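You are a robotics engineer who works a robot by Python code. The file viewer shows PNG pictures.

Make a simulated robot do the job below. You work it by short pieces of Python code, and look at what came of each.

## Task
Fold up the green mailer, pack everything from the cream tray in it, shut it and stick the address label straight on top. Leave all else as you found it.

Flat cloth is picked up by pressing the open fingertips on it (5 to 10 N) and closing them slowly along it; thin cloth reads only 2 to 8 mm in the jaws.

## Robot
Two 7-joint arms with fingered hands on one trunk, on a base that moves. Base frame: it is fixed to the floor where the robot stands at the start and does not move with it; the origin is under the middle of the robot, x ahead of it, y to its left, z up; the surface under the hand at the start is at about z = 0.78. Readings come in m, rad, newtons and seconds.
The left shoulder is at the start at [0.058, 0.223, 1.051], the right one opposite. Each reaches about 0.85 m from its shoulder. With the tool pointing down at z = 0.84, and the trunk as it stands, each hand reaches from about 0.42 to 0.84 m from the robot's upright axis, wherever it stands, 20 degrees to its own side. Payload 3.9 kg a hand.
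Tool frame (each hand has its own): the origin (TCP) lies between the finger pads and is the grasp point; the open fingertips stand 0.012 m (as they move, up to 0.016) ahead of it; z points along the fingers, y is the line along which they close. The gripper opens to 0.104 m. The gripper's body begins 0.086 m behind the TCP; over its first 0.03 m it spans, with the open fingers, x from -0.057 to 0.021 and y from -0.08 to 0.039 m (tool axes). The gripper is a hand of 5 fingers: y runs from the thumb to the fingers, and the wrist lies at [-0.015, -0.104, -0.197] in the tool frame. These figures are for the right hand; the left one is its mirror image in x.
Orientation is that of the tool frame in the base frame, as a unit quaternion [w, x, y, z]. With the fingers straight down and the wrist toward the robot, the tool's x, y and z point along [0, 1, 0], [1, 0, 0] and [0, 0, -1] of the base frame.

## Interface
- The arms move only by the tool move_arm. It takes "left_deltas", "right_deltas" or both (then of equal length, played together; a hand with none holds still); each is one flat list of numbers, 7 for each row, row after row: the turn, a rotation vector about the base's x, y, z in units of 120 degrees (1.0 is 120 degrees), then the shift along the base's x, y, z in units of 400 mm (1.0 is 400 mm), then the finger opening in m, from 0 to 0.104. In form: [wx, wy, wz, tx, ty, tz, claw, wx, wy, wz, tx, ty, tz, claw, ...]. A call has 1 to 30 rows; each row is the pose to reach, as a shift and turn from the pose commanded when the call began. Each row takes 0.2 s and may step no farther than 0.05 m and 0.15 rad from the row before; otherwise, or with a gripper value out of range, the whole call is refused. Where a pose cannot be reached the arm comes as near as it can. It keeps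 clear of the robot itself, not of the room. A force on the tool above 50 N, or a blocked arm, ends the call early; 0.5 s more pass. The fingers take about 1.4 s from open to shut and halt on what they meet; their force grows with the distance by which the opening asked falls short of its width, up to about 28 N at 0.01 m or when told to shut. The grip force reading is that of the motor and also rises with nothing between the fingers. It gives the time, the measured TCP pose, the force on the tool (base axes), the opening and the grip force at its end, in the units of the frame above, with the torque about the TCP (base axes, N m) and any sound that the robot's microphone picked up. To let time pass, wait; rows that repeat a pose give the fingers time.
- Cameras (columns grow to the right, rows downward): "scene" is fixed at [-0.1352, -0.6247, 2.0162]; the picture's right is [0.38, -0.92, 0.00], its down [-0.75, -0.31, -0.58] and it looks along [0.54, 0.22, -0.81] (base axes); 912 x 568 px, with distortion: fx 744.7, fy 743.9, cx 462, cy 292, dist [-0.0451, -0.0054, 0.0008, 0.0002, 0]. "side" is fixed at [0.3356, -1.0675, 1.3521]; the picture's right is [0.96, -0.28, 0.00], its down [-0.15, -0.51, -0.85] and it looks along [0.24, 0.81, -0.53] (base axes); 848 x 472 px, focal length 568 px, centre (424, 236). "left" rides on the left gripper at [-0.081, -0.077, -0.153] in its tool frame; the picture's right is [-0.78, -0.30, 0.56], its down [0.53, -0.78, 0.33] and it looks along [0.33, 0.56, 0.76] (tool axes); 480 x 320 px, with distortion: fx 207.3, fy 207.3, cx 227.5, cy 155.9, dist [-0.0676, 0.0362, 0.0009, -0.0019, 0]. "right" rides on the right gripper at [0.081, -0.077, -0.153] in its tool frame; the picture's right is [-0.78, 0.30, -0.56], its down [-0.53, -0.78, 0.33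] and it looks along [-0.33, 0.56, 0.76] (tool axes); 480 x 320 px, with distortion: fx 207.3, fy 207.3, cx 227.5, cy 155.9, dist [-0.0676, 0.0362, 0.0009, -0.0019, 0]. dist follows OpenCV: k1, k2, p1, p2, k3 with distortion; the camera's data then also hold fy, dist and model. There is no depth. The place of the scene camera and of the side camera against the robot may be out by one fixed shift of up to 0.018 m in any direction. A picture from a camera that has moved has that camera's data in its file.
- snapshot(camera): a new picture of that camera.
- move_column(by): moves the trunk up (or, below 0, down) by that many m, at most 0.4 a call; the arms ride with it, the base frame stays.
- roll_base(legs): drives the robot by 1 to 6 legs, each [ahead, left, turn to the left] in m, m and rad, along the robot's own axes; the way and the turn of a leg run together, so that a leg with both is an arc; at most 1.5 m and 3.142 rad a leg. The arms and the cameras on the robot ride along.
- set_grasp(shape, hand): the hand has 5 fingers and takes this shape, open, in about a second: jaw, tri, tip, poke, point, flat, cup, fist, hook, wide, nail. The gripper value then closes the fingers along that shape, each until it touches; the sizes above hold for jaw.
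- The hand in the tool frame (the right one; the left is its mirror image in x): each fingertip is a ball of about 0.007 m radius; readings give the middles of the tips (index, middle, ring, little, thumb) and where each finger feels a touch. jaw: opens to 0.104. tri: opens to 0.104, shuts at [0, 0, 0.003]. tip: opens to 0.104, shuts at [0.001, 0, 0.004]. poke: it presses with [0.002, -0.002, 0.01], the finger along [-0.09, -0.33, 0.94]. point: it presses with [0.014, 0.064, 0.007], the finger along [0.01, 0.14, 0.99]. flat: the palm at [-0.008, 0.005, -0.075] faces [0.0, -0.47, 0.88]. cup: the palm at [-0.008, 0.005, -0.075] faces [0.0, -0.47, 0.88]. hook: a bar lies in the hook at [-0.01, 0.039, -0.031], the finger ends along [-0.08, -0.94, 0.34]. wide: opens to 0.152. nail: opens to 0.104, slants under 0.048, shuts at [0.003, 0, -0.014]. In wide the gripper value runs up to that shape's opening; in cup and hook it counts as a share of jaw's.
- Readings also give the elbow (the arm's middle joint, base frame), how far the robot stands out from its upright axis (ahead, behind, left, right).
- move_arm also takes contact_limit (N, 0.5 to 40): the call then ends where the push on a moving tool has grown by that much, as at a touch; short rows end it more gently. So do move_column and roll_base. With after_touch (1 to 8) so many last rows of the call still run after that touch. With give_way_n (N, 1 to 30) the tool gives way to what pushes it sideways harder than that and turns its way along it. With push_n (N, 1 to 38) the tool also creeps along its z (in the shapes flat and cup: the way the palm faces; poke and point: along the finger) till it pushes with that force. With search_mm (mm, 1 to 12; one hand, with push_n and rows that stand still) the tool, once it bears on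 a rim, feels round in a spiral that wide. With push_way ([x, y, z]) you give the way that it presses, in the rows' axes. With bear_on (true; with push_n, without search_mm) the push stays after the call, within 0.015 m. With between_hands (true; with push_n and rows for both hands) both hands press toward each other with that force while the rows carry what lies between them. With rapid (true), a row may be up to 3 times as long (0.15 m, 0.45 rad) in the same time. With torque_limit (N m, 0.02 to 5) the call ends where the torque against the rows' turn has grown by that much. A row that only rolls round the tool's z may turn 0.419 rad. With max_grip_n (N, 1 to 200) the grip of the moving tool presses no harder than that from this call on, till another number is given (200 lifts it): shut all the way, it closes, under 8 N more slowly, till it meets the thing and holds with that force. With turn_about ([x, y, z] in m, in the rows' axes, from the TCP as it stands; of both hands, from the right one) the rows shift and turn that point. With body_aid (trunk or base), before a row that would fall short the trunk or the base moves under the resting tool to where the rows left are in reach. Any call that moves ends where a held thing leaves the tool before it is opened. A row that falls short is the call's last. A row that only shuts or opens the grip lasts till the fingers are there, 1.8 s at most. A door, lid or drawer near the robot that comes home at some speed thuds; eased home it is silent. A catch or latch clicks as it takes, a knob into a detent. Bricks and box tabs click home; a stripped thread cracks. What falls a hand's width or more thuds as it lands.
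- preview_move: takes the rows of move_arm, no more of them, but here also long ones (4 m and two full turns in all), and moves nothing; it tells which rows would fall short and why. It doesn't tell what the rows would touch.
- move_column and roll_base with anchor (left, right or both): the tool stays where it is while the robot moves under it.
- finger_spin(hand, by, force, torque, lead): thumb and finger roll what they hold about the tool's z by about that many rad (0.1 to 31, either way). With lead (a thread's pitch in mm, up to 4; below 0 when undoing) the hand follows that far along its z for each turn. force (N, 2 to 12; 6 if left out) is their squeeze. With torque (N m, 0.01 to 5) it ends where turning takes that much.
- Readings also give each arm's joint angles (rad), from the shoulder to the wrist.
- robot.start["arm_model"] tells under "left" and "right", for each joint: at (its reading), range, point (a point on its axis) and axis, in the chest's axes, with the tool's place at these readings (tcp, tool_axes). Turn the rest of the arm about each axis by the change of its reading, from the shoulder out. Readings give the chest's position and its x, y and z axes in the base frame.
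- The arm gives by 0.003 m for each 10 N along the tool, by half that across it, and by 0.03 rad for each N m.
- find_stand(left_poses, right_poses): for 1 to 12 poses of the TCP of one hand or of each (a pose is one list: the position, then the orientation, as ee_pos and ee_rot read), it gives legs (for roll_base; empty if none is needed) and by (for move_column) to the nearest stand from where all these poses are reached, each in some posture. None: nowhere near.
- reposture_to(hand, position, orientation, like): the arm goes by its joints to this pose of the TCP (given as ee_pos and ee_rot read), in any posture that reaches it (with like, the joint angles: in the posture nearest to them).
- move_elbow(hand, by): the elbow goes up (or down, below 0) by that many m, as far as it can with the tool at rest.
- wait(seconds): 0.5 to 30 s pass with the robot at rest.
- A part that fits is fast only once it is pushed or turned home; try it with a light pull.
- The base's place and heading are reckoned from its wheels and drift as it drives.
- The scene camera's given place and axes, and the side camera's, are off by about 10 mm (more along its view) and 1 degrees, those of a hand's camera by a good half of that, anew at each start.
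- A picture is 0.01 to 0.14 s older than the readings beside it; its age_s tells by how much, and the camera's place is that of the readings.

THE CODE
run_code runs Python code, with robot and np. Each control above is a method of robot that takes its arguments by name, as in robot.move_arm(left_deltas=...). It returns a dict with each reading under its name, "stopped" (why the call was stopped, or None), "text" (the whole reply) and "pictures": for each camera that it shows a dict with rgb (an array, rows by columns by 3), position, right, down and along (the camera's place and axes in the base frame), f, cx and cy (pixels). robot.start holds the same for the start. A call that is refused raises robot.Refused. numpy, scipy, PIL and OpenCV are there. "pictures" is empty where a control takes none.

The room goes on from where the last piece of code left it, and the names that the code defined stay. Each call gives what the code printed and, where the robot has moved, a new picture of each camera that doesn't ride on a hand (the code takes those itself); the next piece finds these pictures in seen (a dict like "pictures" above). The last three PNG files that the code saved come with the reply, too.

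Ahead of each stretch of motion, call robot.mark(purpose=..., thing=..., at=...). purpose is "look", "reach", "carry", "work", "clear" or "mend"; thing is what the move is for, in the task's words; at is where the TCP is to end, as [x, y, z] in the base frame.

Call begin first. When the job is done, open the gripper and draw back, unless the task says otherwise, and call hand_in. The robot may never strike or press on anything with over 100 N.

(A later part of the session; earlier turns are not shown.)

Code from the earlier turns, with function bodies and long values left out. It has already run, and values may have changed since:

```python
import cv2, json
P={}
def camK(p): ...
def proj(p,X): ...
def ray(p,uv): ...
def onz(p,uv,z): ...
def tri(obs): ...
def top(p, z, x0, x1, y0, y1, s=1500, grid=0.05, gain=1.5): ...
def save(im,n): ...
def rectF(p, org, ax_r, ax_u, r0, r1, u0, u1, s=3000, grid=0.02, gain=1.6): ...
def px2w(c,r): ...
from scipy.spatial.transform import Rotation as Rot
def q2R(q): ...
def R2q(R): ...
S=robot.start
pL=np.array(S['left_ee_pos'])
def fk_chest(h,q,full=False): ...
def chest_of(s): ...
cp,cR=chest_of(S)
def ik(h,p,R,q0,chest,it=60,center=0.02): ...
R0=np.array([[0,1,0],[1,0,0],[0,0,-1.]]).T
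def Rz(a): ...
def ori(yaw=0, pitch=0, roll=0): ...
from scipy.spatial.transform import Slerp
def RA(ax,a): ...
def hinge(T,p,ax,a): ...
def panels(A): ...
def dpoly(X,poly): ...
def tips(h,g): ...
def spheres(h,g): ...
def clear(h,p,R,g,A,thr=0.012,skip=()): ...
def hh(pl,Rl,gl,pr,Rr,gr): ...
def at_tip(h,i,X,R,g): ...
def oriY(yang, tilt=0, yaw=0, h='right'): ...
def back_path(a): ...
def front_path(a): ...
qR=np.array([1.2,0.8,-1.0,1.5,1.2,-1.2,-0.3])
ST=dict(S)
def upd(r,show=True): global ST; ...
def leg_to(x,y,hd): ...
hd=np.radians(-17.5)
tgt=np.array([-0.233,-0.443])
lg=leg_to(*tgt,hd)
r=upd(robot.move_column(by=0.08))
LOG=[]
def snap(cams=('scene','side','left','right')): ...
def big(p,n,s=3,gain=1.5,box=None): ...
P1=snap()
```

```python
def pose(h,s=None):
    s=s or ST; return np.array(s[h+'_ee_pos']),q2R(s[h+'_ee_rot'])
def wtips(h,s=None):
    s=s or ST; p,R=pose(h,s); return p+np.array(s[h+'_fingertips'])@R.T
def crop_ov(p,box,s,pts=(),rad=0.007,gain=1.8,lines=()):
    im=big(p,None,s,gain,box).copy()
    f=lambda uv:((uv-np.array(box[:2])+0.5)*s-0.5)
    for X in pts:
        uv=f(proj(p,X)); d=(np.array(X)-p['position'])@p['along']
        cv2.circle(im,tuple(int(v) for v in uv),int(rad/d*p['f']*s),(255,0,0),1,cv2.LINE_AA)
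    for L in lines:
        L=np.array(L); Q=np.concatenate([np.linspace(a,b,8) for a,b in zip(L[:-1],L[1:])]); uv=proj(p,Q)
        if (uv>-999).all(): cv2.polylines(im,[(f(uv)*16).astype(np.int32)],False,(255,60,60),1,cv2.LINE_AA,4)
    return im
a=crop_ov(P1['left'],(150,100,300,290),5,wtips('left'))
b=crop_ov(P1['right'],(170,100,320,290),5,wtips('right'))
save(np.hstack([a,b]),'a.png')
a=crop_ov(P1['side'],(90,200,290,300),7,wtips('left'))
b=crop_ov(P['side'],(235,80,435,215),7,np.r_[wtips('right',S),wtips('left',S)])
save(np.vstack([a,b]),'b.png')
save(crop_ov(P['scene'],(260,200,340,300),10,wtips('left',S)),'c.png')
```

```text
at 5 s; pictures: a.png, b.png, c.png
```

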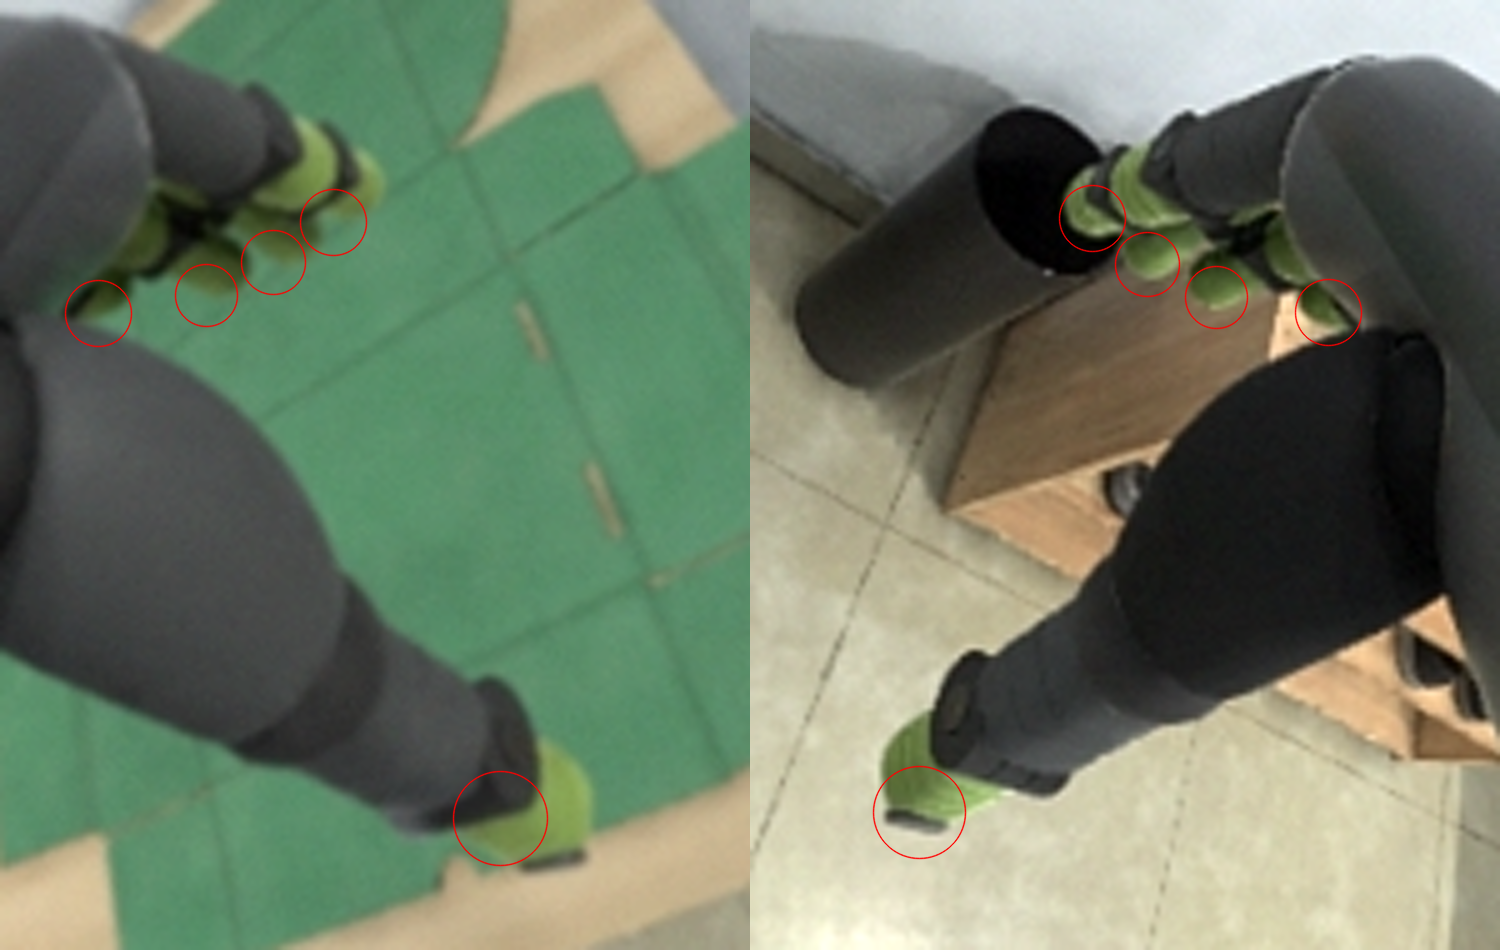

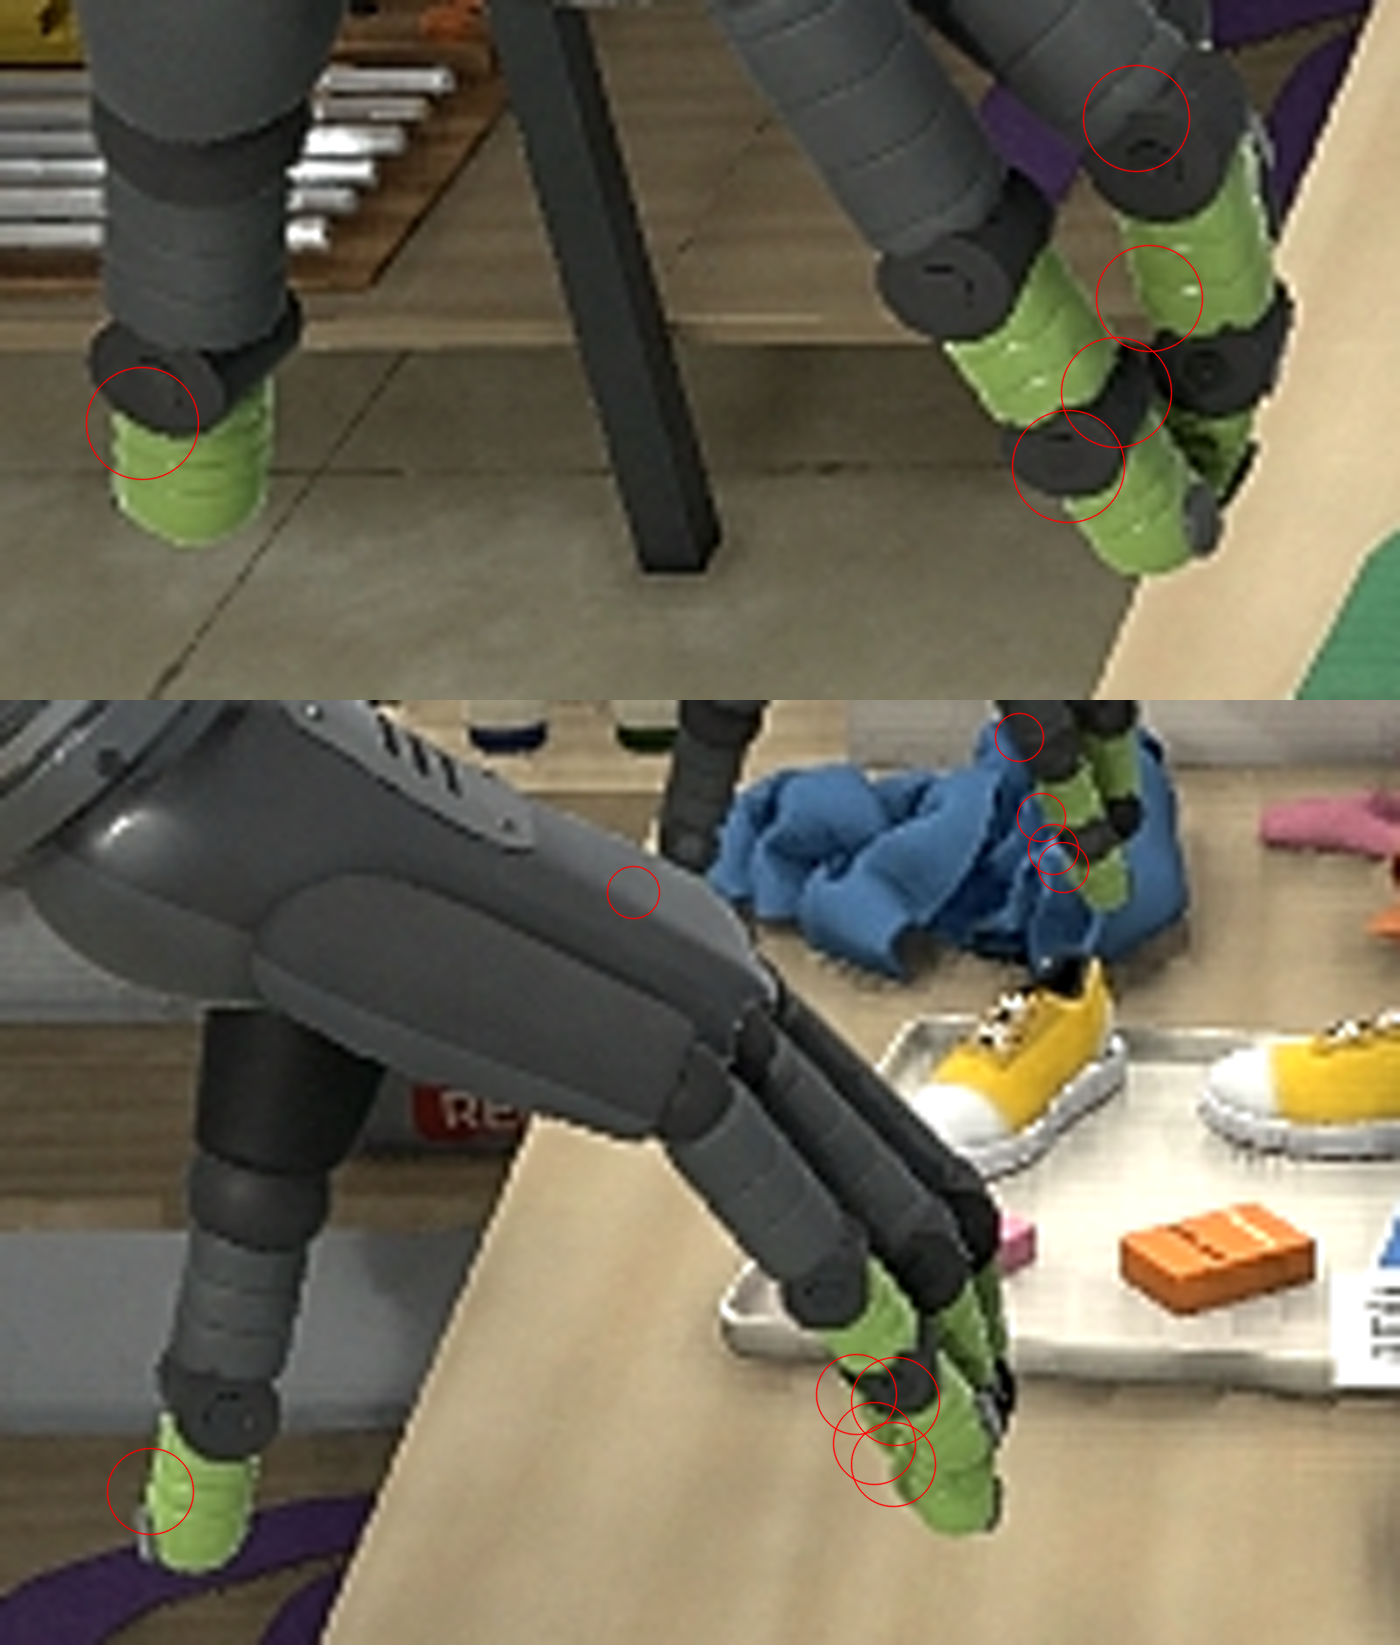

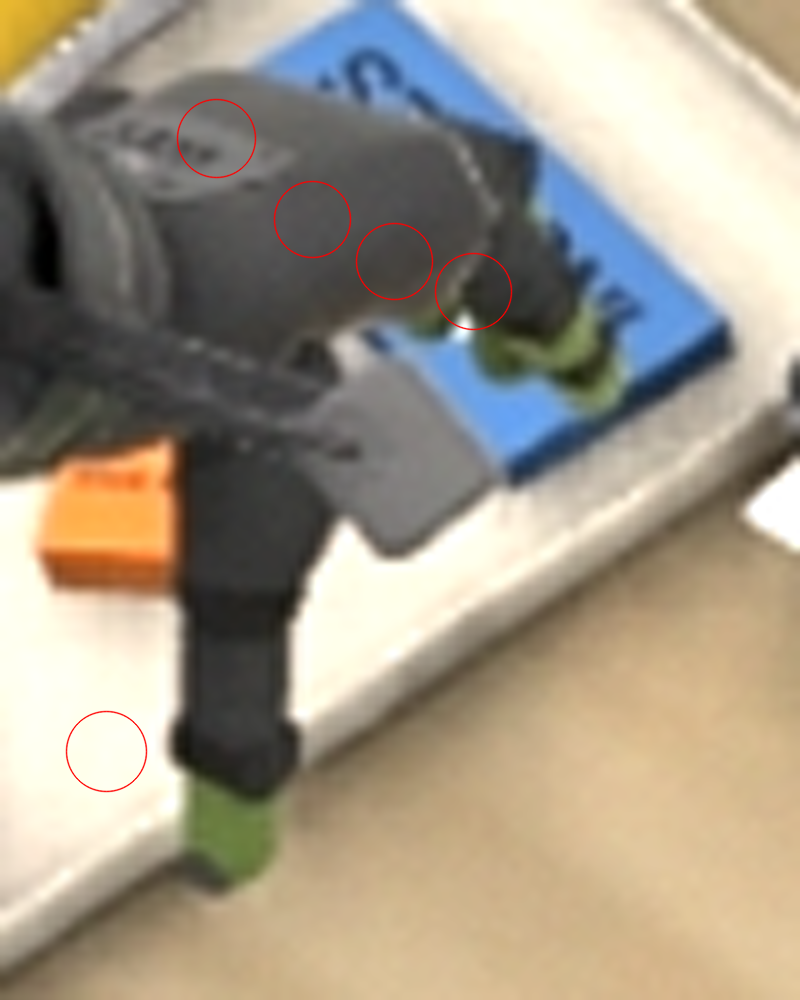

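```python
from scipy.optimize import least_squares
from scipy.ndimage import map_coordinates
def outline():
    segs=[]
    for s in (1,-1):
        L=[((-.170,.016),(-.170,.128)),((-.168,.134),(-.164,.185)),((-.163,.189),(-.153,.211)),((-.150,.2135),(-.096,.2135)),
           ((.163,.189),(.153,.211)),((.150,.2135),(.096,.2135)),((.1665,.155),(.164,.185)),
           ((-.083,.226),(-.081,.302)),((.083,.226),(.081,.302)),((-.078,.305),(-.066,.305)),((-.025,.305),(.025,.305)),((.066,.305),(.078,.305)),
           ((.249,.198),(.305,.198)),((.309,.195),(.333,.127)),((.345,.119),(.395,.119)),((.418,.003),(.418,.092))]
        for a,b in L: segs.append((np.array([a[0],s*a[1]]),np.array([b[0],s*b[1]])))
    return segs
CAL={c:np.zeros(6) for c in ['scene','side','left','right']}
def corr(p,c,x=None):
    x=CAL[c] if x is None else x
    R=np.array([p['right'],p['down'],p['along']],float); u_,_,vt=np.linalg.svd(R);R=u_@vt
    q=dict(p); q['position']=np.array(p['position'])+x[3:]@R
    R2=Rot.from_rotvec(x[:3]).as_matrix()@R; q['right'],q['down'],q['along']=R2
    return q
def b2w(B,X):
    X=np.asarray(X,float); return X@Rz(B[2]).T+np.array([B[0],B[1],B[3]])
def w2b(B,X): return (np.asarray(X,float)-np.array([B[0],B[1],B[3]]))@Rz(B[2])
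def green(p):
    f=p['rgb'].astype(float); return (f[...,1]-f[...,0])/(f.sum(2)+30)
def edge_obs(p,Xs,Ts,rng=5,G=None):
    # Xs: world pts, Ts: tangents. returns index, uv, normal of green edges
    G=green(p) if G is None else G; H,W=G.shape; out=[]
    uv=proj(p,Xs); uv2=proj(p,Xs+Ts*0.002); br=p['rgb'].astype(float).mean(2)
    for i,(a,b) in enumerate(zip(uv,uv2)):
        if not(rng+3<a[0]<W-rng-4 and rng+3<a[1]<H-rng-4): continue
        t=(b-a)/np.linalg.norm(b-a); n=np.array([-t[1],t[0]]); ss=np.arange(-rng-2,rng+2.01,0.25)
        prof=np.mean([map_coordinates(G,[(a[1]+k*t[1]+ss*n[1]),(a[0]+k*t[0]+ss*n[0])],order=1) for k in (-1,0,1)],0)
        e0,e1=prof[:4].mean(),prof[-4:].mean()
        if max(e0,e1)<0.1 or min(e0,e1)>0.02: continue
        sgn=1 if e0<e1 else -1
        o=a-sgn*(rng+1.5)*n
        if br[int(o[1]),int(o[0])]<60: continue
        m=(e0+e1)/2; k=np.where(np.diff(np.sign(prof-m))!=0)[0]
        if len(k)!=1: continue
        k=k[0]; s0=ss[k]+0.25*(m-prof[k])/(prof[k+1]-prof[k]); out.append((i,a+s0*n,n))
    return out
MP=[];MT=[]
for a,b in outline():
    n=max(2,int(np.linalg.norm(b-a)/0.008))
    for s in np.linspace(0,1,n): MP.append(np.r_[a+(b-a)*s,0.002]); MT.append(np.r_[(b-a)/np.linalg.norm(b-a),0])
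MP=np.array(MP);MT=np.array(MT)
def cpx(x,y,o,s): return np.array([(x+.5)/s-.5+o[0],(y+.5)/s-.5+o[1]])
TIP=[]
for i,q in enumerate([(355,187),(283,232),(212,266),(103,298),(548,818)]): TIP.append((1,'left','left',i,cpx(*q,(150,100),5)))
for i,q in enumerate([(340,205),(398,254),(467,284),(572,303),(172,785)]): TIP.append((1,'right','right',i,cpx(*q,(170,100),5)))
TIP+=[(1,'side','left',4,cpx(187,487,(90,200),7)),(1,'side','left',0,cpx(1137,522,(90,200),7)),
      (0,'side','right',4,cpx(197,830,(235,80),7)),(0,'side','left',0,cpx(1105,186,(235,80),7)),
      (0,'scene','left',4,cpx(230,850,(260,200),10)),(0,'scene','left',0,cpx(592,378,(260,200),10)),(0,'scene','left',1,cpx(507,347,(260,200),10))]
# rough per picture box poses to start edge search
init={(0,'scene'):[0.417,-0.493,-17.3,0.778],(0,'side'):[0.4243,-0.4822,-18,0.778],(0,'right'):[0.4258,-0.4705,-18.4,0.778],(1,'left'):None,(1,'right'):None,(0,'left'):None}
def fit_pts(p,uvs,XB):
    f=lambda x:(proj(p,b2w(x,XB))-np.array(uvs)).ravel()
    return least_squares(f,[0.42,-0.48,-18,0.78]).x
init[(1,'left')]=fit_pts(P1['left'],np.array([(945,347),(1068,522),(450,820),(737,256),(993,690)])/3-.33,[(.081,-.305,0),(-.081,-.305,0),(-.081,.305,0),(.308,-.198,0),(-.152,-.2135,0)])
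init[(1,'right')]=fit_pts(P1['right'],np.array([(293,150),(145,250),(250,40)])/3-.33,[(.081,-.305,0),(-.081,-.305,0),(.152,-.2135,0)])
init[(0,'left')]=fit_pts(P['left'],np.array([(1130,347),(1257,657),(1292,165)])/3-.33,[(.081,.305,0),(-.081,.305,0),(.152,.2135,0)])
print(init)
EO=[]
for (k,c),B in init.items():
    p=LOG[k][c]; o=edge_obs(p,b2w(B,MP),MT@Rz(B[2]).T,4); print(k,c,len(o))
    EO.append((k,c,0,MP[[i for i,_,_ in o]],np.array([x for _,x,_ in o]),np.array([x for _,_,x in o])))
STAND={0:0,1:1}
def drift(d,X,piv): # world -> odom frame of that stand
    return (X-piv)@Rz(d[2]).T+piv+np.array([d[0],d[1],0])
cams=['scene','side','left','right']
def res(x,verbose=False):
    cal=dict(zip(cams,x[:24].reshape(4,6))); B=x[24:28]; sc=x[28]; d0=x[29:32]; R=[]
    D={0:d0,1:np.zeros(3)}; piv=np.array([0,-0.2,0])
    for k,c,bs,X,uv,n in EO:
        W=b2w(B,X*sc)
        if c in('left','right'): W=drift(D[STAND[k]],W,piv)
        e=((proj(corr(LOG[k][c],c,cal[c]),W)-uv)*n).sum(1); R.append(e/1.2)
        if verbose: print(k,c,np.round(np.std(e),2),np.round(np.mean(e),2))
    for k,c,h,i,uv in TIP:
        W=wtips(h,LOG[k]['st'])[i]
        if c in('scene','side'):
            d=D[STAND[k]]; W=(W-np.array([d[0],d[1],0])-piv)@Rz(d[2])+piv
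        e=proj(corr(LOG[k][c],c,cal[c]),W)-uv; R.append(e/1.2)
        if verbose: print(k,c,h,i,np.round(e,1))
    for c in cams:
        R.append(cal[c][:3]/(0.012 if c in('scene','side') else 0.008)); R.append(cal[c][3:]/(0.012 if c in('scene','side') else 0.004))
    R.append([(sc-1)/0.02,d0[0]/0.006,d0[1]/0.006,d0[2]/0.5,(B[3]-0.78)/0.008])
    return np.concatenate(R)
x0=np.r_[np.zeros(24),0.42,-0.48,-18,0.78,1,0,0,0]
sol=least_squares(res,x0,loss='soft_l1',x_scale='jac'); x=sol.x; res(x,True)
print(np.round(x[:24].reshape(4,6),4)); print(np.round(x[24:],4)); print(np.round(np.sqrt(np.diag(np.linalg.inv(sol.jac.T@sol.jac)))[24:],4))
```

```text
{(0, 'scene'): [0.417, -0.493, -17.3, 0.778], (0, 'side'): [0.4243, -0.4822, -18, 0.778], (0, 'right'): [0.4258, -0.4705, -18.4, 0.778], (1, 'left'): array([  0.41597322,  -0.48177388, -17.64412118,   0.78130047]), (1, 'right'): array([  0.42779345,  -0.46677758, -17.59759561,   0.77836814]), (0, 'left'): array([  0.41383803,  -0.48605742, -18.47818665,   0.78858701])}
0 scene 149
0 side 141
0 right 116
1 left 132
1 right 31
0 left 35
0 scene 0.36 0.04
0 side 0.2 -0.02
0 right 0.28 -0.01
1 left 0.3 -0.03
1 right 0.27 -0.12
0 left 0.23 0.03
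1 left left 0 [-0.7  1.2]
1 left left 1 [1.2 0.9]
1 left left 2 [1.7 1. ]
1 left left 3 [ 1.1 -1.7]
1 left left 4 [-2.8 -1.2]
1 right right 0 [0.9 1. ]
1 right right 1 [-0.1  0.2]
1 right right 2 [-0.5  0.7]
1 right right 3 [ 0.2 -0. ]
1 right right 4 [ 0.6 -1.9]
1 side left 4 [-0.4 -1.6]
1 side left 0 [0.1 0.2]
0 side right 4 [-0.6 -0.7]
0 side left 0 [-0.6  0.1]
0 scene left 4 [-0.3 -0.6]
0 scene left 0 [-1.   0.5]
0 scene left 1 [-0.4  0.6]
[[-0.008   0.0092 -0.0087 -0.0102  0.0005 -0.009 ]
 [-0.004   0.0038  0.0038 -0.0114 -0.0047  0.0155]
 [ 0.0112  0.012  -0.0083 -0.0016  0.0031  0.0082]
 [ 0.0015 -0.0006  0.0079 -0.0008  0.0021 -0.0067]]
[ 4.1520e-01 -4.6850e-01 -1.7592e+01  7.8340e-01  9.8830e-01  4.1000e-03
  7.0000e-04 -3.0070e-01]
[0.0013 0.0015 0.1882 0.0014 0.0033 0.0018 0.0025 0.1755]
at 5 s; pictures: none, as the robot has not moved
```

```python
CAL=dict(zip(cams,x[:24].reshape(4,6))); B0=x[24:28].copy(); SC=x[28]; XS=x.copy()
C=lambda d,c:corr(d[c],c)
TW=onz(C(P1,'left'),np.array([(1142,728),(722,143),(580,958),(1028,560)])/3-.33,B0[3]); print(np.round(w2b(B0,TW),3))
print(np.round(w2b(B0,onz(C(P1,'scene'),[(757,338),(680,467),(148,306),(400,484)],B0[3])),3))
def interp(wps,step=0.03,rstep=0.12):
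    # wps: list of (p,R,g); returns dense list (excl. first)
    out=[]
    for (p0,Ra,g0),(p1,Rb,g1) in zip(wps[:-1],wps[1:]):
        rv=Rot.from_matrix(Rb@Ra.T).as_rotvec()
        n=max(1,int(np.ceil(max(np.linalg.norm(p1-p0)/step,np.linalg.norm(rv)/rstep)-1e-6)))
        for s in np.arange(1,n+1)/n: out.append((p0+(p1-p0)*s,Rot.from_rotvec(rv*s).as_matrix()@Ra,g0+(g1-g0)*s))
    return out
def smooth(wps,step=0.04,rstep=0.13,n=None,ease=True):
    # flowing path through the waypoints, evenly timed
    from scipy.interpolate import PchipInterpolator as PC
    from scipy.spatial.transform import RotationSpline
    ps=np.array([w[0] for w in wps]);Rs=Rot.from_matrix([w[1] for w in wps]);gs=np.array([w[2] for w in wps])
    d=np.maximum(np.linalg.norm(np.diff(ps,axis=0),axis=1)/step,(Rs[1:]*Rs[:-1].inv()).magnitude()/rstep); t=np.r_[0,np.cumsum(np.maximum(d,0.05))]
    fp=PC(t,ps); fr=Slerp(t,Rs); N=n or int(np.ceil(t[-1]))
    while True:
        s=np.arange(0,N+1)/N
        if ease: s=0.7*s+0.3*(0.5-0.5*np.cos(np.pi*s))
        tt=np.clip(s*t[-1],0,t[-1]); Pp=fp(tt); Rr=fr(tt)
        if np.linalg.norm(np.diff(Pp,axis=0),axis=1).max()<0.049 and (Rr[1:]*Rr[:-1].inv()).magnitude().max()<0.147: break
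        N+=1
    return [(Pp[i],Rr[i].as_matrix(),float(np.interp(tt[i],t,gs))) for i in range(1,N+1)]
def rows(path,base):
    p0,Ra=base; o=[]
    for p,R,g in path:
        o+=list(Rot.from_matrix(R@Ra.T).as_rotvec()/np.radians(120))+list((p-p0)/0.4)+[max(0.0,g)]
    return [float(v) for v in o]
GC={'left':0.104,'right':0.104}
def cur(h): p,R=pose(h); return (p,R,GC[h])
def run(L=None,R=None,show=True,**kw):
    paths={h:list(v) for h,v in (('left',L),('right',R)) if v is not None}
    n=max(len(v) for v in paths.values())
    for v in paths.values(): v+= [v[-1]]*(n-len(v))
    base={h:pose(h) for h in paths}; nc=int(np.ceil(n/30)); cs=int(np.ceil(n/nc))
    for i in range(0,n,cs):
        a={h+'_deltas':rows(v[i:i+cs],base[h]) for h,v in paths.items()}
        r=upd(robot.move_arm(**a,**kw),show)
        for h,v in paths.items(): base[h]=v[min(i+cs,n)-1][:2]; GC[h]=v[min(i+cs,n)-1][2]
        if r['stopped']: break
    return r
def prev(L=None,R=None):
    a={}
    paths={h:list(v) for h,v in (('left',L),('right',R)) if v is not None}
    n=max(len(v) for v in paths.values())
    for v in paths.values(): v+= [v[-1]]*(n-len(v))
    idx=np.unique(np.round(np.linspace(0,n-1,min(n,30))).astype(int))
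    r=robot.preview_move(**{h+'_deltas':rows([v[i] for i in idx],pose(h)) for h,v in paths.items()}); print(r['text']); return r
def W(B,p,R,g): return (b2w(B,p),Rz(B[2])@R,g)
def mark(pu,th,p): robot.mark(purpose=pu,thing=th,at=[round(float(v),4) for v in p])
# hold pose
Rh=ori(-70,0); gh=0.07; ph=np.array([0.025,0.04,0.013])
for A in [{'f':a} for a in (60,90,110,130,145)]:
    p,R=front_path(A['f']); print(A,clear('left',ph,Rh,gh,A,0.02,skip=('floor',)),hh(ph,Rh,gh,p,R,0.06))
pathL=smooth([cur('left'),W(B0,ph+[0,0,0.10],ori(-60),gh),W(B0,ph+[0,0,0.025],Rh,gh)])
prev(L=pathL);print(len(pathL))
```

```text
[[-0.195 -0.273  0.   ]
 [ 0.47  -0.243  0.   ]
 [-0.218  0.161  0.   ]
 [-0.088 -0.27   0.   ]]
[[ 0.474 -0.241 -0.   ]
 [ 0.142 -0.262 -0.   ]
 [-0.25   0.755 -0.   ]
 [-0.195  0.097 -0.   ]]
{'f': 60} [(17, 'b', 'riT'), (19, 'b', 'ri')] (79, 'palm', 'ixT')
{'f': 90} [(17, 'b', 'riT'), (19, 'b', 'ri')] (46, 'palm', 'ix')
{'f': 110} [(17, 'b', 'riT'), (19, 'b', 'ri')] (22, 'palm', 'ix')
{'f': 130} [(17, 'b', 'riT'), (19, 'b', 'ri')] (5, 'ix', 'ix')
{'f': 145} [(17, 'b', 'riT'), (17, 'f', 'th'), (19, 'b', 'ri')] (-6, 'ix', 'ix')
every row is in reach
left fingertips at the last pose, as now bent (base frame): [[0.446, -0.496, 0.82], [0.463, -0.496, 0.819], [0.48, -0.496, 0.823], [0.495, -0.492, 0.842], [0.447, -0.378, 0.821]]
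11
at 5 s; pictures: scene, side
```

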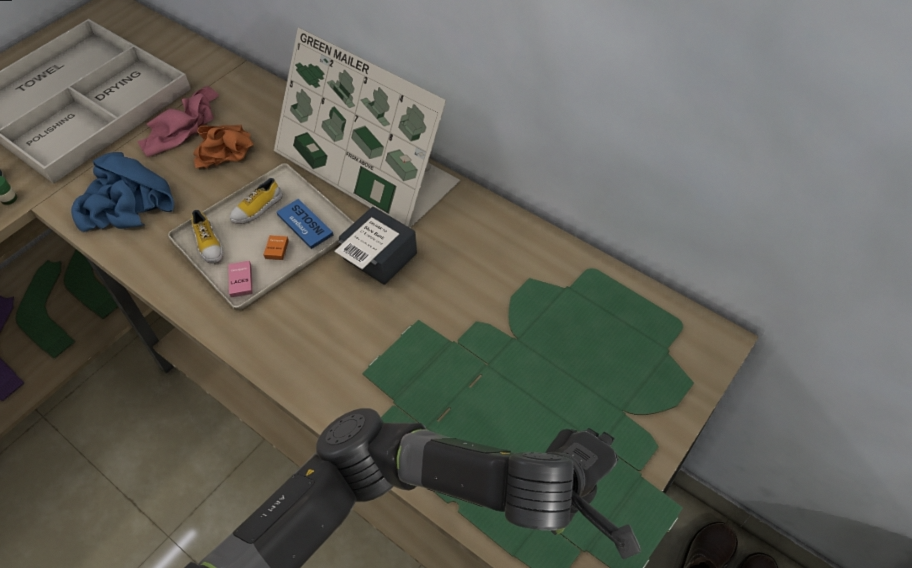

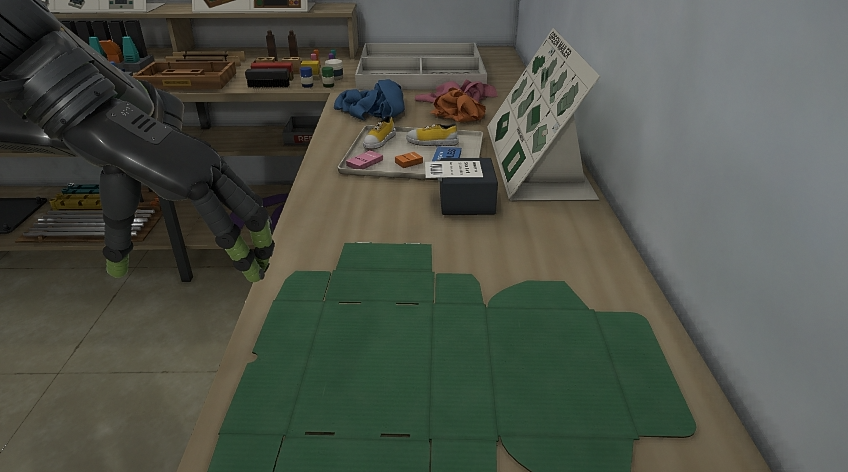

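```python
def front_path(a,v=-0.075,r=0.066,off=0.009):
    ar=np.radians(a); d=np.array([-np.cos(ar),0,np.sin(ar)]); n=np.array([-np.sin(ar),0,-np.cos(ar)])
    R=ori(28,50-0.42*max(a,0))
    X=np.array([-.0865,v,.001])+r*d+off*n
    return at_tip('right',4,X,R,0.06),R
DR=np.array([-0.075,-0.125,0])
B1=B0.copy(); B1[:2]=b2w(B0,DR)[:2]
Rh=ori(-70,0); gh=0.06; ph=np.array([0.02,0.06,0.013])
pathL=smooth([cur('left'),W(B0,ph+[-0.01,0,0.10],ori(-60),gh),W(B0,ph+[0,0,0.015],Rh,gh)])
p,R=front_path(0); pr=p+np.array([-0.045,-0.02,-0.012])
pathR=smooth([cur('right'),W(B1,pr+[-0.03,-0.15,0.10],ori(24,35),0.06),W(B1,pr,R,0.06)])
n=max(len(pathL),len(pathR))
pathL=smooth([cur('left'),W(B0,ph+[-0.01,0,0.10],ori(-60),gh),W(B0,ph+[0,0,0.015],Rh,gh)],n=n)
prev(L=pathL,R=pathR); print(n)
for w in pathR:
    Cs,rs,nm=spheres('right',w[2]); X=w2b(B0,w[0]+Cs@w[1].T)
    d=np.linalg.norm(np.maximum(np.c_[-0.195-X[:,0],-0.305-X[:,1],X[:,2]-0.003],0),axis=1)-rs
    print(round(d.min(),3),end=' ')
```

```text
right hand would fall short: row 5, 6, 7, 8, 9, 10, 11, 12, 13, 14 (row 5: joint 4 at its end (1 is at the shoulder); short by 0.012 m and 0.017 rad; another posture of the arm reaches the last pose; with body_aid the robot looks for a place from which the rows are in reach)
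left fingertips at the last pose, as now bent (base frame): [[0.448, -0.475, 0.81], [0.465, -0.475, 0.809], [0.482, -0.475, 0.813], [0.497, -0.472, 0.832], [0.449, -0.358, 0.811]]
right fingertips at the last pose, as now bent (base frame): [[0.148, -0.577, 0.839], [0.152, -0.594, 0.839], [0.152, -0.611, 0.841], [0.14, -0.629, 0.852], [0.074, -0.597, 0.75]]
14
0.433 0.4 0.364 0.326 0.286 0.245 0.206 0.169 0.138 0.11 0.089 0.07 0.052 0.036
at 5 s; pictures: scene, side
```

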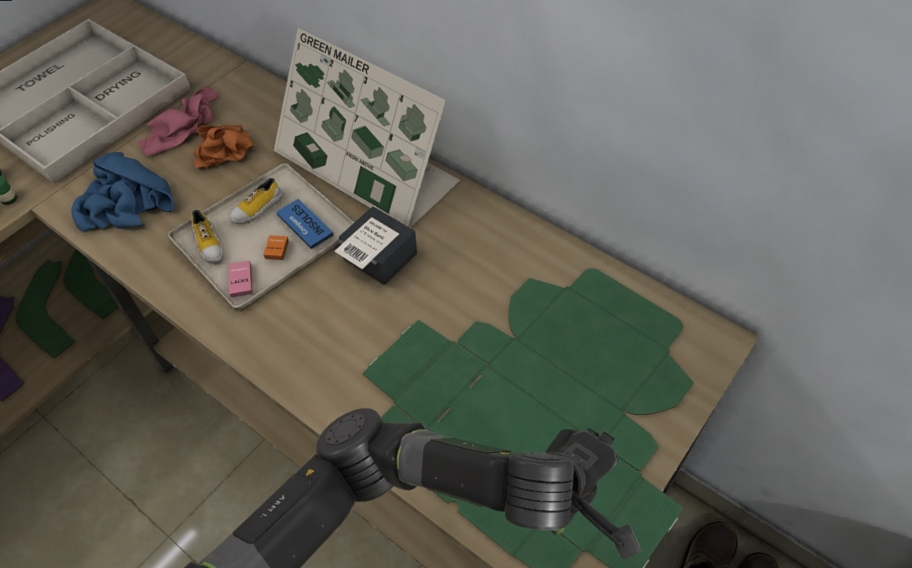

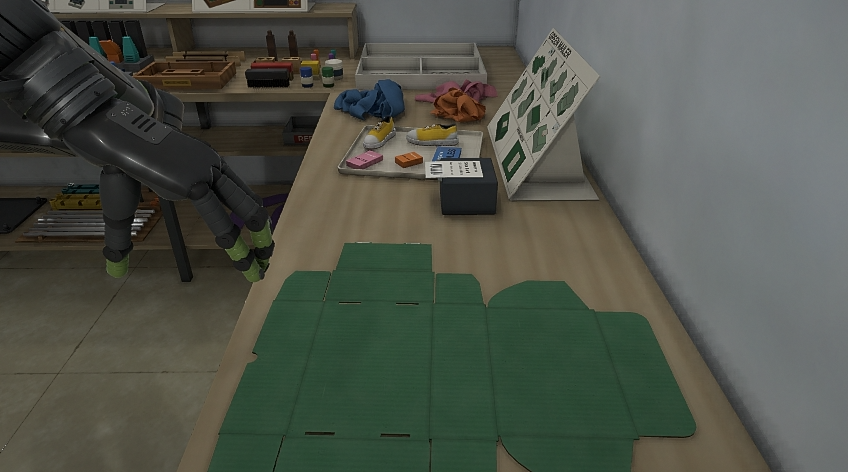

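```python
pathR=smooth([cur('right'),W(B1,pr+[0.0,-0.36,0.14],ori(10,25),0.06),W(B1,pr+[-0.01,-0.17,0.02],ori(20,44),0.06),W(B1,pr,R,0.06)])
prev(R=pathR); print(len(pathR))
fold=[W(B1,*front_path(a),0.06) for a in range(0,126,15)]
prev(R=pathR+fold)
for w in pathR:
    Cs,rs,nm=spheres('right',w[2]); X=w2b(B0,w[0]+Cs@w[1].T)
    d=np.linalg.norm(np.maximum(np.c_[-0.195-X[:,0],-0.305-X[:,1],X[:,2]-0.003],0),axis=1)-rs
    print(round(d.min(),3),end=' ')
```

```text
every row is in reach
right fingertips at the last pose, as now bent (base frame): [[0.148, -0.577, 0.839], [0.152, -0.594, 0.839], [0.152, -0.611, 0.841], [0.14, -0.629, 0.852], [0.074, -0.597, 0.75]]
16
every row is in reach
right fingertips at the last pose, as now bent (base frame): [[0.317, -0.593, 0.847], [0.321, -0.61, 0.846], [0.324, -0.626, 0.85], [0.325, -0.642, 0.869], [0.203, -0.62, 0.849]]
0.439 0.412 0.383 0.351 0.319 0.288 0.251 0.207 0.161 0.117 0.082 0.059 0.045 0.041 0.038 0.036
at 5 s; pictures: scene, side
```

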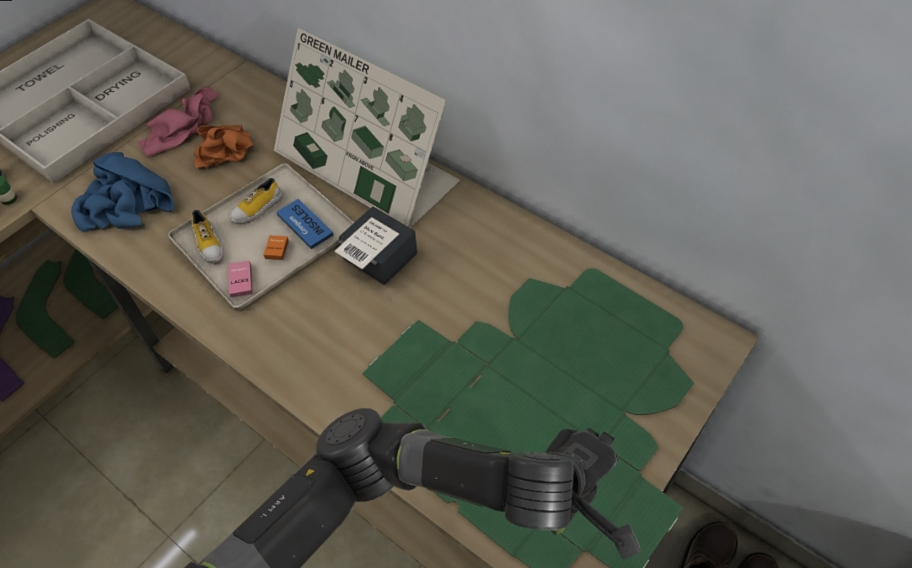

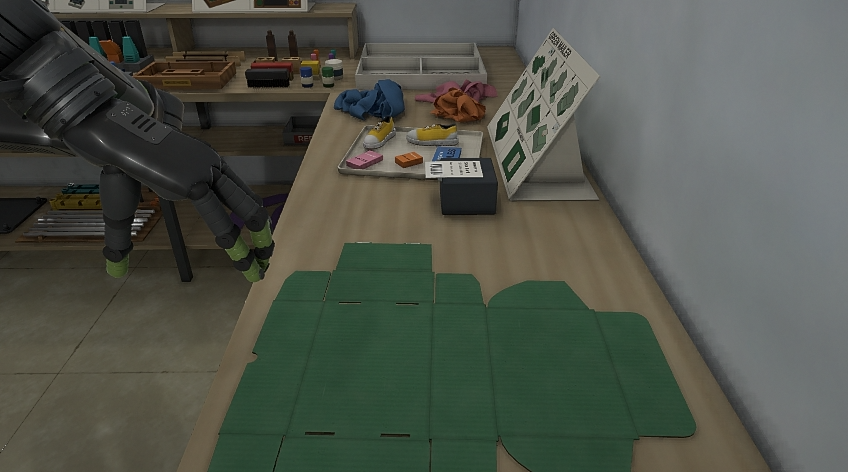

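```python
pathL=smooth([cur('left'),W(B0,ph+[-0.01,0,0.10],ori(-60),gh),W(B0,ph+[0,0,0.015],Rh,gh)],n=len(pathR))
mark('reach','green mailer',b2w(B0,ph))
r=run(L=pathL,R=pathR)
P2=snap()
print(ST['left_fingertips'],ST['right_fingertips'])
r=run(L=interp([cur('left'),W(B0,ph+[0,0,-0.008],Rh,gh)],step=0.004),contact_limit=4)
print(r['text']); print(wtips('left'))
big(P2['left'],'a.png'); big(P2['right'],'b.png');
```

```text
t 10.1 stopped: None
  left [0.4497, -0.4179, 0.8141] F [-0.3, -0.9, 0.0] M [0.01, -0.03, 0.01] g 0.0602 0.1 el [0.1679, -0.2285, 1.0365]
  right [0.1119, -0.5894, 0.7962] F [0.0, -1.5, -0.7] M [0.02, 0.01, 0.03] g 0.06 0.1 el [-0.1403, -0.9189, 0.9596]
  | left joints allow a turn about the tool's z of: [0.0, -2.793]
  | right joints allow a turn about the tool's z of: [2.618, -2.094]
[[-0.006, 0.0376, 0.0037], [0.0114, 0.0364, 0.0045], [0.026, 0.0381, 0.0003], [0.0422, 0.0391, -0.0117], [-0.0005, -0.0386, 0.0033]] [[0.006, 0.0371, 0.0033], [-0.0107, 0.037, 0.0041], [-0.0267, 0.0373, -0.0001], [-0.0432, 0.0384, -0.0109], [0.0006, -0.0382, 0.0032]]
t 12.0 stopped: stopped in row 7 (left hand): the force on the tool changed by as much as was asked; the commanded pose now lies on the row's line, as far along as the tool got
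  left [0.4536, -0.4164, 0.7956] F [0.1, 0.5, 2.5] M [-0.09, -0.04, -0.02] g 0.061 0.0 el [0.1684, -0.2455, 1.0334]
  right [0.112, -0.5895, 0.7963] F [-0.9, -0.1, -0.5] M [0.01, 0.02, 0.0] g 0.06 0.1 el [-0.1403, -0.9189, 0.9596]
  | left_touch: [-, [0.0083, 0.0369, 0.0114], -, -, -]
  | left joints allow a turn about the tool's z of: [0.0, -2.793]
  | stopped in row 7 (left hand): the force on the tool changed by as much as was asked; the commanded pose now lies on the row's line, as far along as the tool got
time: 12.0
left_ee_pos: [0.4536, -0.4164, 0.7956]
left_ee_rot: [0.0, 1.0, 0.022, 0.001]
left_contact_force: [0.1, 0.5, 2.5]
left_moment: [-0.09, -0.04, -0.02]
left_grip_width: 0.061
left_grasp_force: 0.0
left_shape: jaw
left_fingertips: [[-0.006, 0.0376, 0.0037], [0.0114, 0.0364, 0.0045], [0.026, 0.0381, 0.0003], [0.0422, 0.0391, -0.0117], [-0.0005, -0.0386, 0.0033]]
left_touch: [-, [0.0083, 0.0369, 0.0114], -, -, -]
left_joint angles: [1.271, 0.316, -0.836, 0.408, 1.515, -1.299, -1.375]
left_elbow: [0.1684, -0.2455, 1.0334]
right_ee_pos: [0.112, -0.5895, 0.7963]
right_ee_rot: [0.271, 0.582, 0.695, 0.323]
right_contact_force: [-0.9, -0.1, -0.5]
right_moment: [0.01, 0.02, 0.0]
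right_grip_width: 0.06
right_grasp_force: 0.1
right_shape: jaw
right_fingertips: [[0.006, 0.0371, 0.0033], [-0.0107, 0.037, 0.0041], [-0.0267, 0.0373, -0.0001], [-0.0432, 0.0384, -0.0109], [0.0006, -0.0382, 0.0032]]
right_joint angles: [0.925, 0.712, -2.021, 2.142, -1.061, -1.297, 1.909]
right_elbow: [-0.1403, -0.9189, 0.9596]
left joints allow a turn about the tool's z of: [0.0, -2.793]
trunk travel left (down, up): [-0.255, 0.136]
robot x, y, heading: [-0.2345, -0.4537, -0.284]
stands out: [0.716, 0.391, 0.388, 0.498]
chest position: [-0.2416, -0.4497, 1.1409]
chest axes: [[0.9589, -0.2753, -0.0693], [0.2759, 0.9612, 0.0], [0.0666, -0.0192, 0.9976]]
stopped in row 7 (left hand): the force on the tool changed by as much as was asked; the commanded pose now lies on the row's line, as far along as the tool got
[[ 0.44926681 -0.45422733  0.79188967]
 [ 0.46659877 -0.45226323  0.7911244 ]
 [ 0.48125098 -0.45331968  0.79535365]
 [ 0.49745526 -0.45360678  0.80738606]
 [ 0.4514095  -0.37785919  0.79229731]]
at 12 s; pictures: scene, side, a.png, b.png
```

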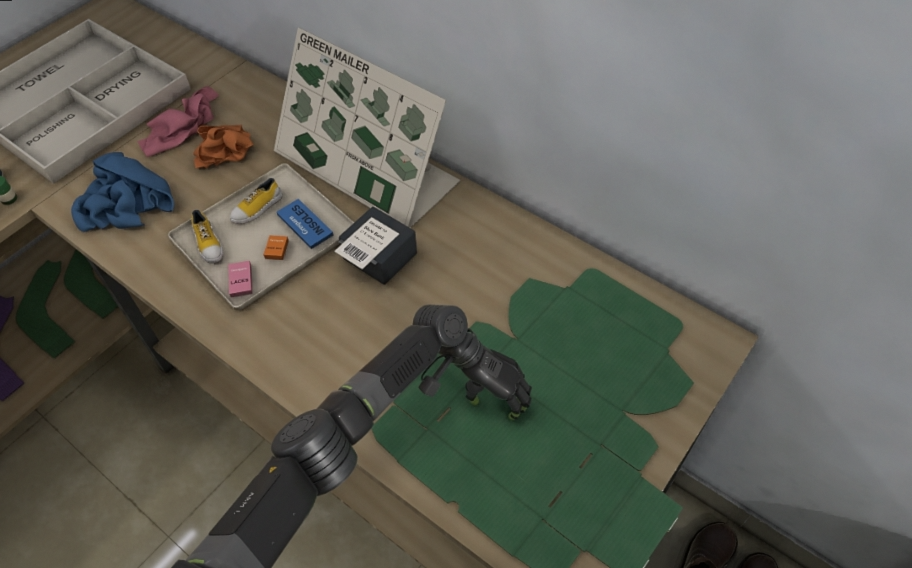

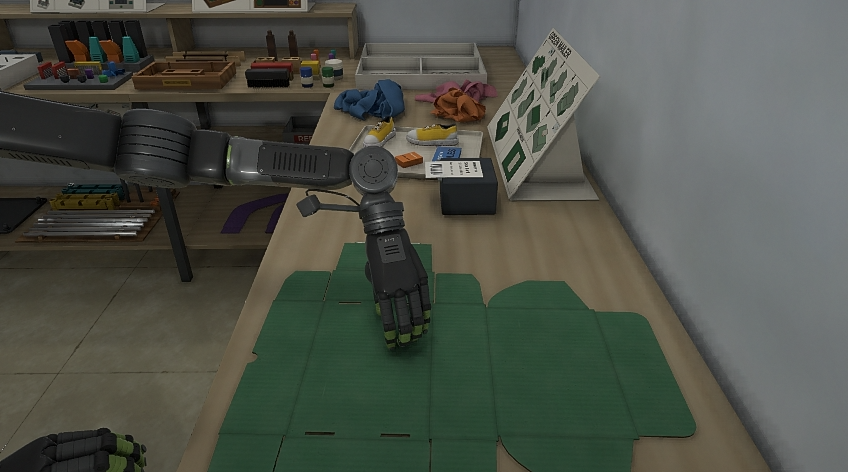

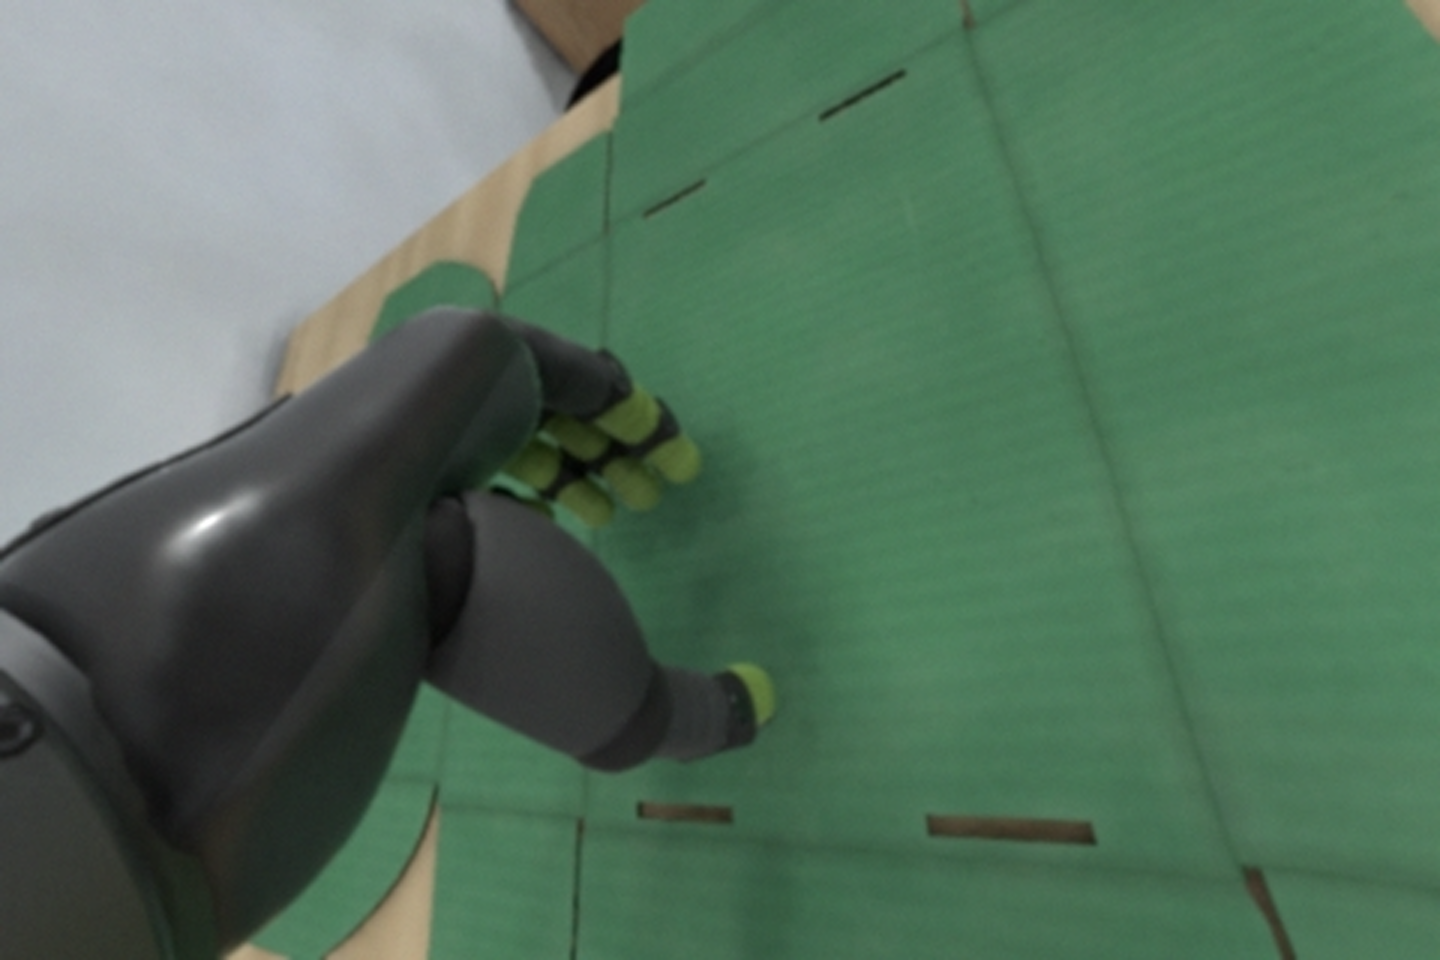

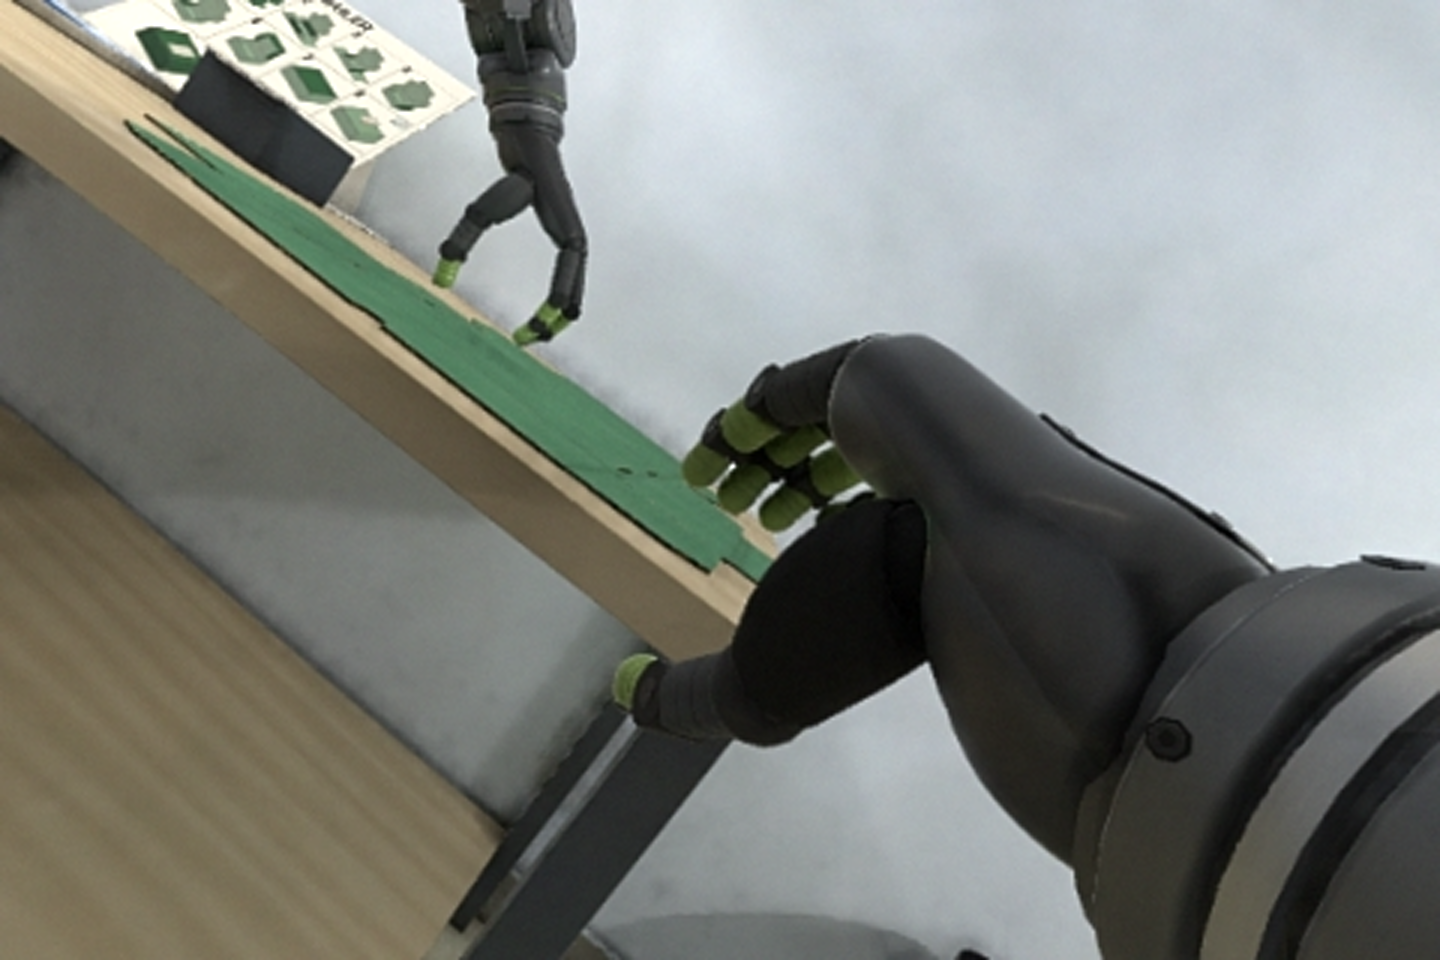

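```python
P3=snap()
p0,Ra,g=cur('left'); d=Rz(B0[2])@DR
s=np.r_[0,0,0,0.5-0.5*np.cos(np.pi*np.arange(1,15)/14),1]
mark('carry','green mailer',p0+d)
r=run(L=[(p0+d*k,Ra,g) for k in s],push_n=12,bear_on=True)
P4=snap()
big(P4['left'],'a.png'); big(P4['right'],'b.png');
```

```text
t 16.1 stopped: None
  left [0.3457, -0.5151, 0.7939] F [3.3, 0.0, 11.7] M [0.24, 0.01, -0.1] g 0.0546 0.7 el [0.1367, -0.2029, 0.9714]
  right [0.1114, -0.5896, 0.7965] F [0.2, -0.6, 0.9] M [0.01, 0.03, -0.01] g 0.06 0.0 el [-0.1403, -0.9189, 0.9596]
  | left_touch: [[-0.0092, 0.0355, 0.0123], [0.0055, 0.0344, 0.0123], -, -, [0.0004, -0.0384, 0.0107]]
  | left joints allow a turn about the tool's z of: [0.873, -3.142]
at 16 s; pictures: scene, side, a.png, b.png
```

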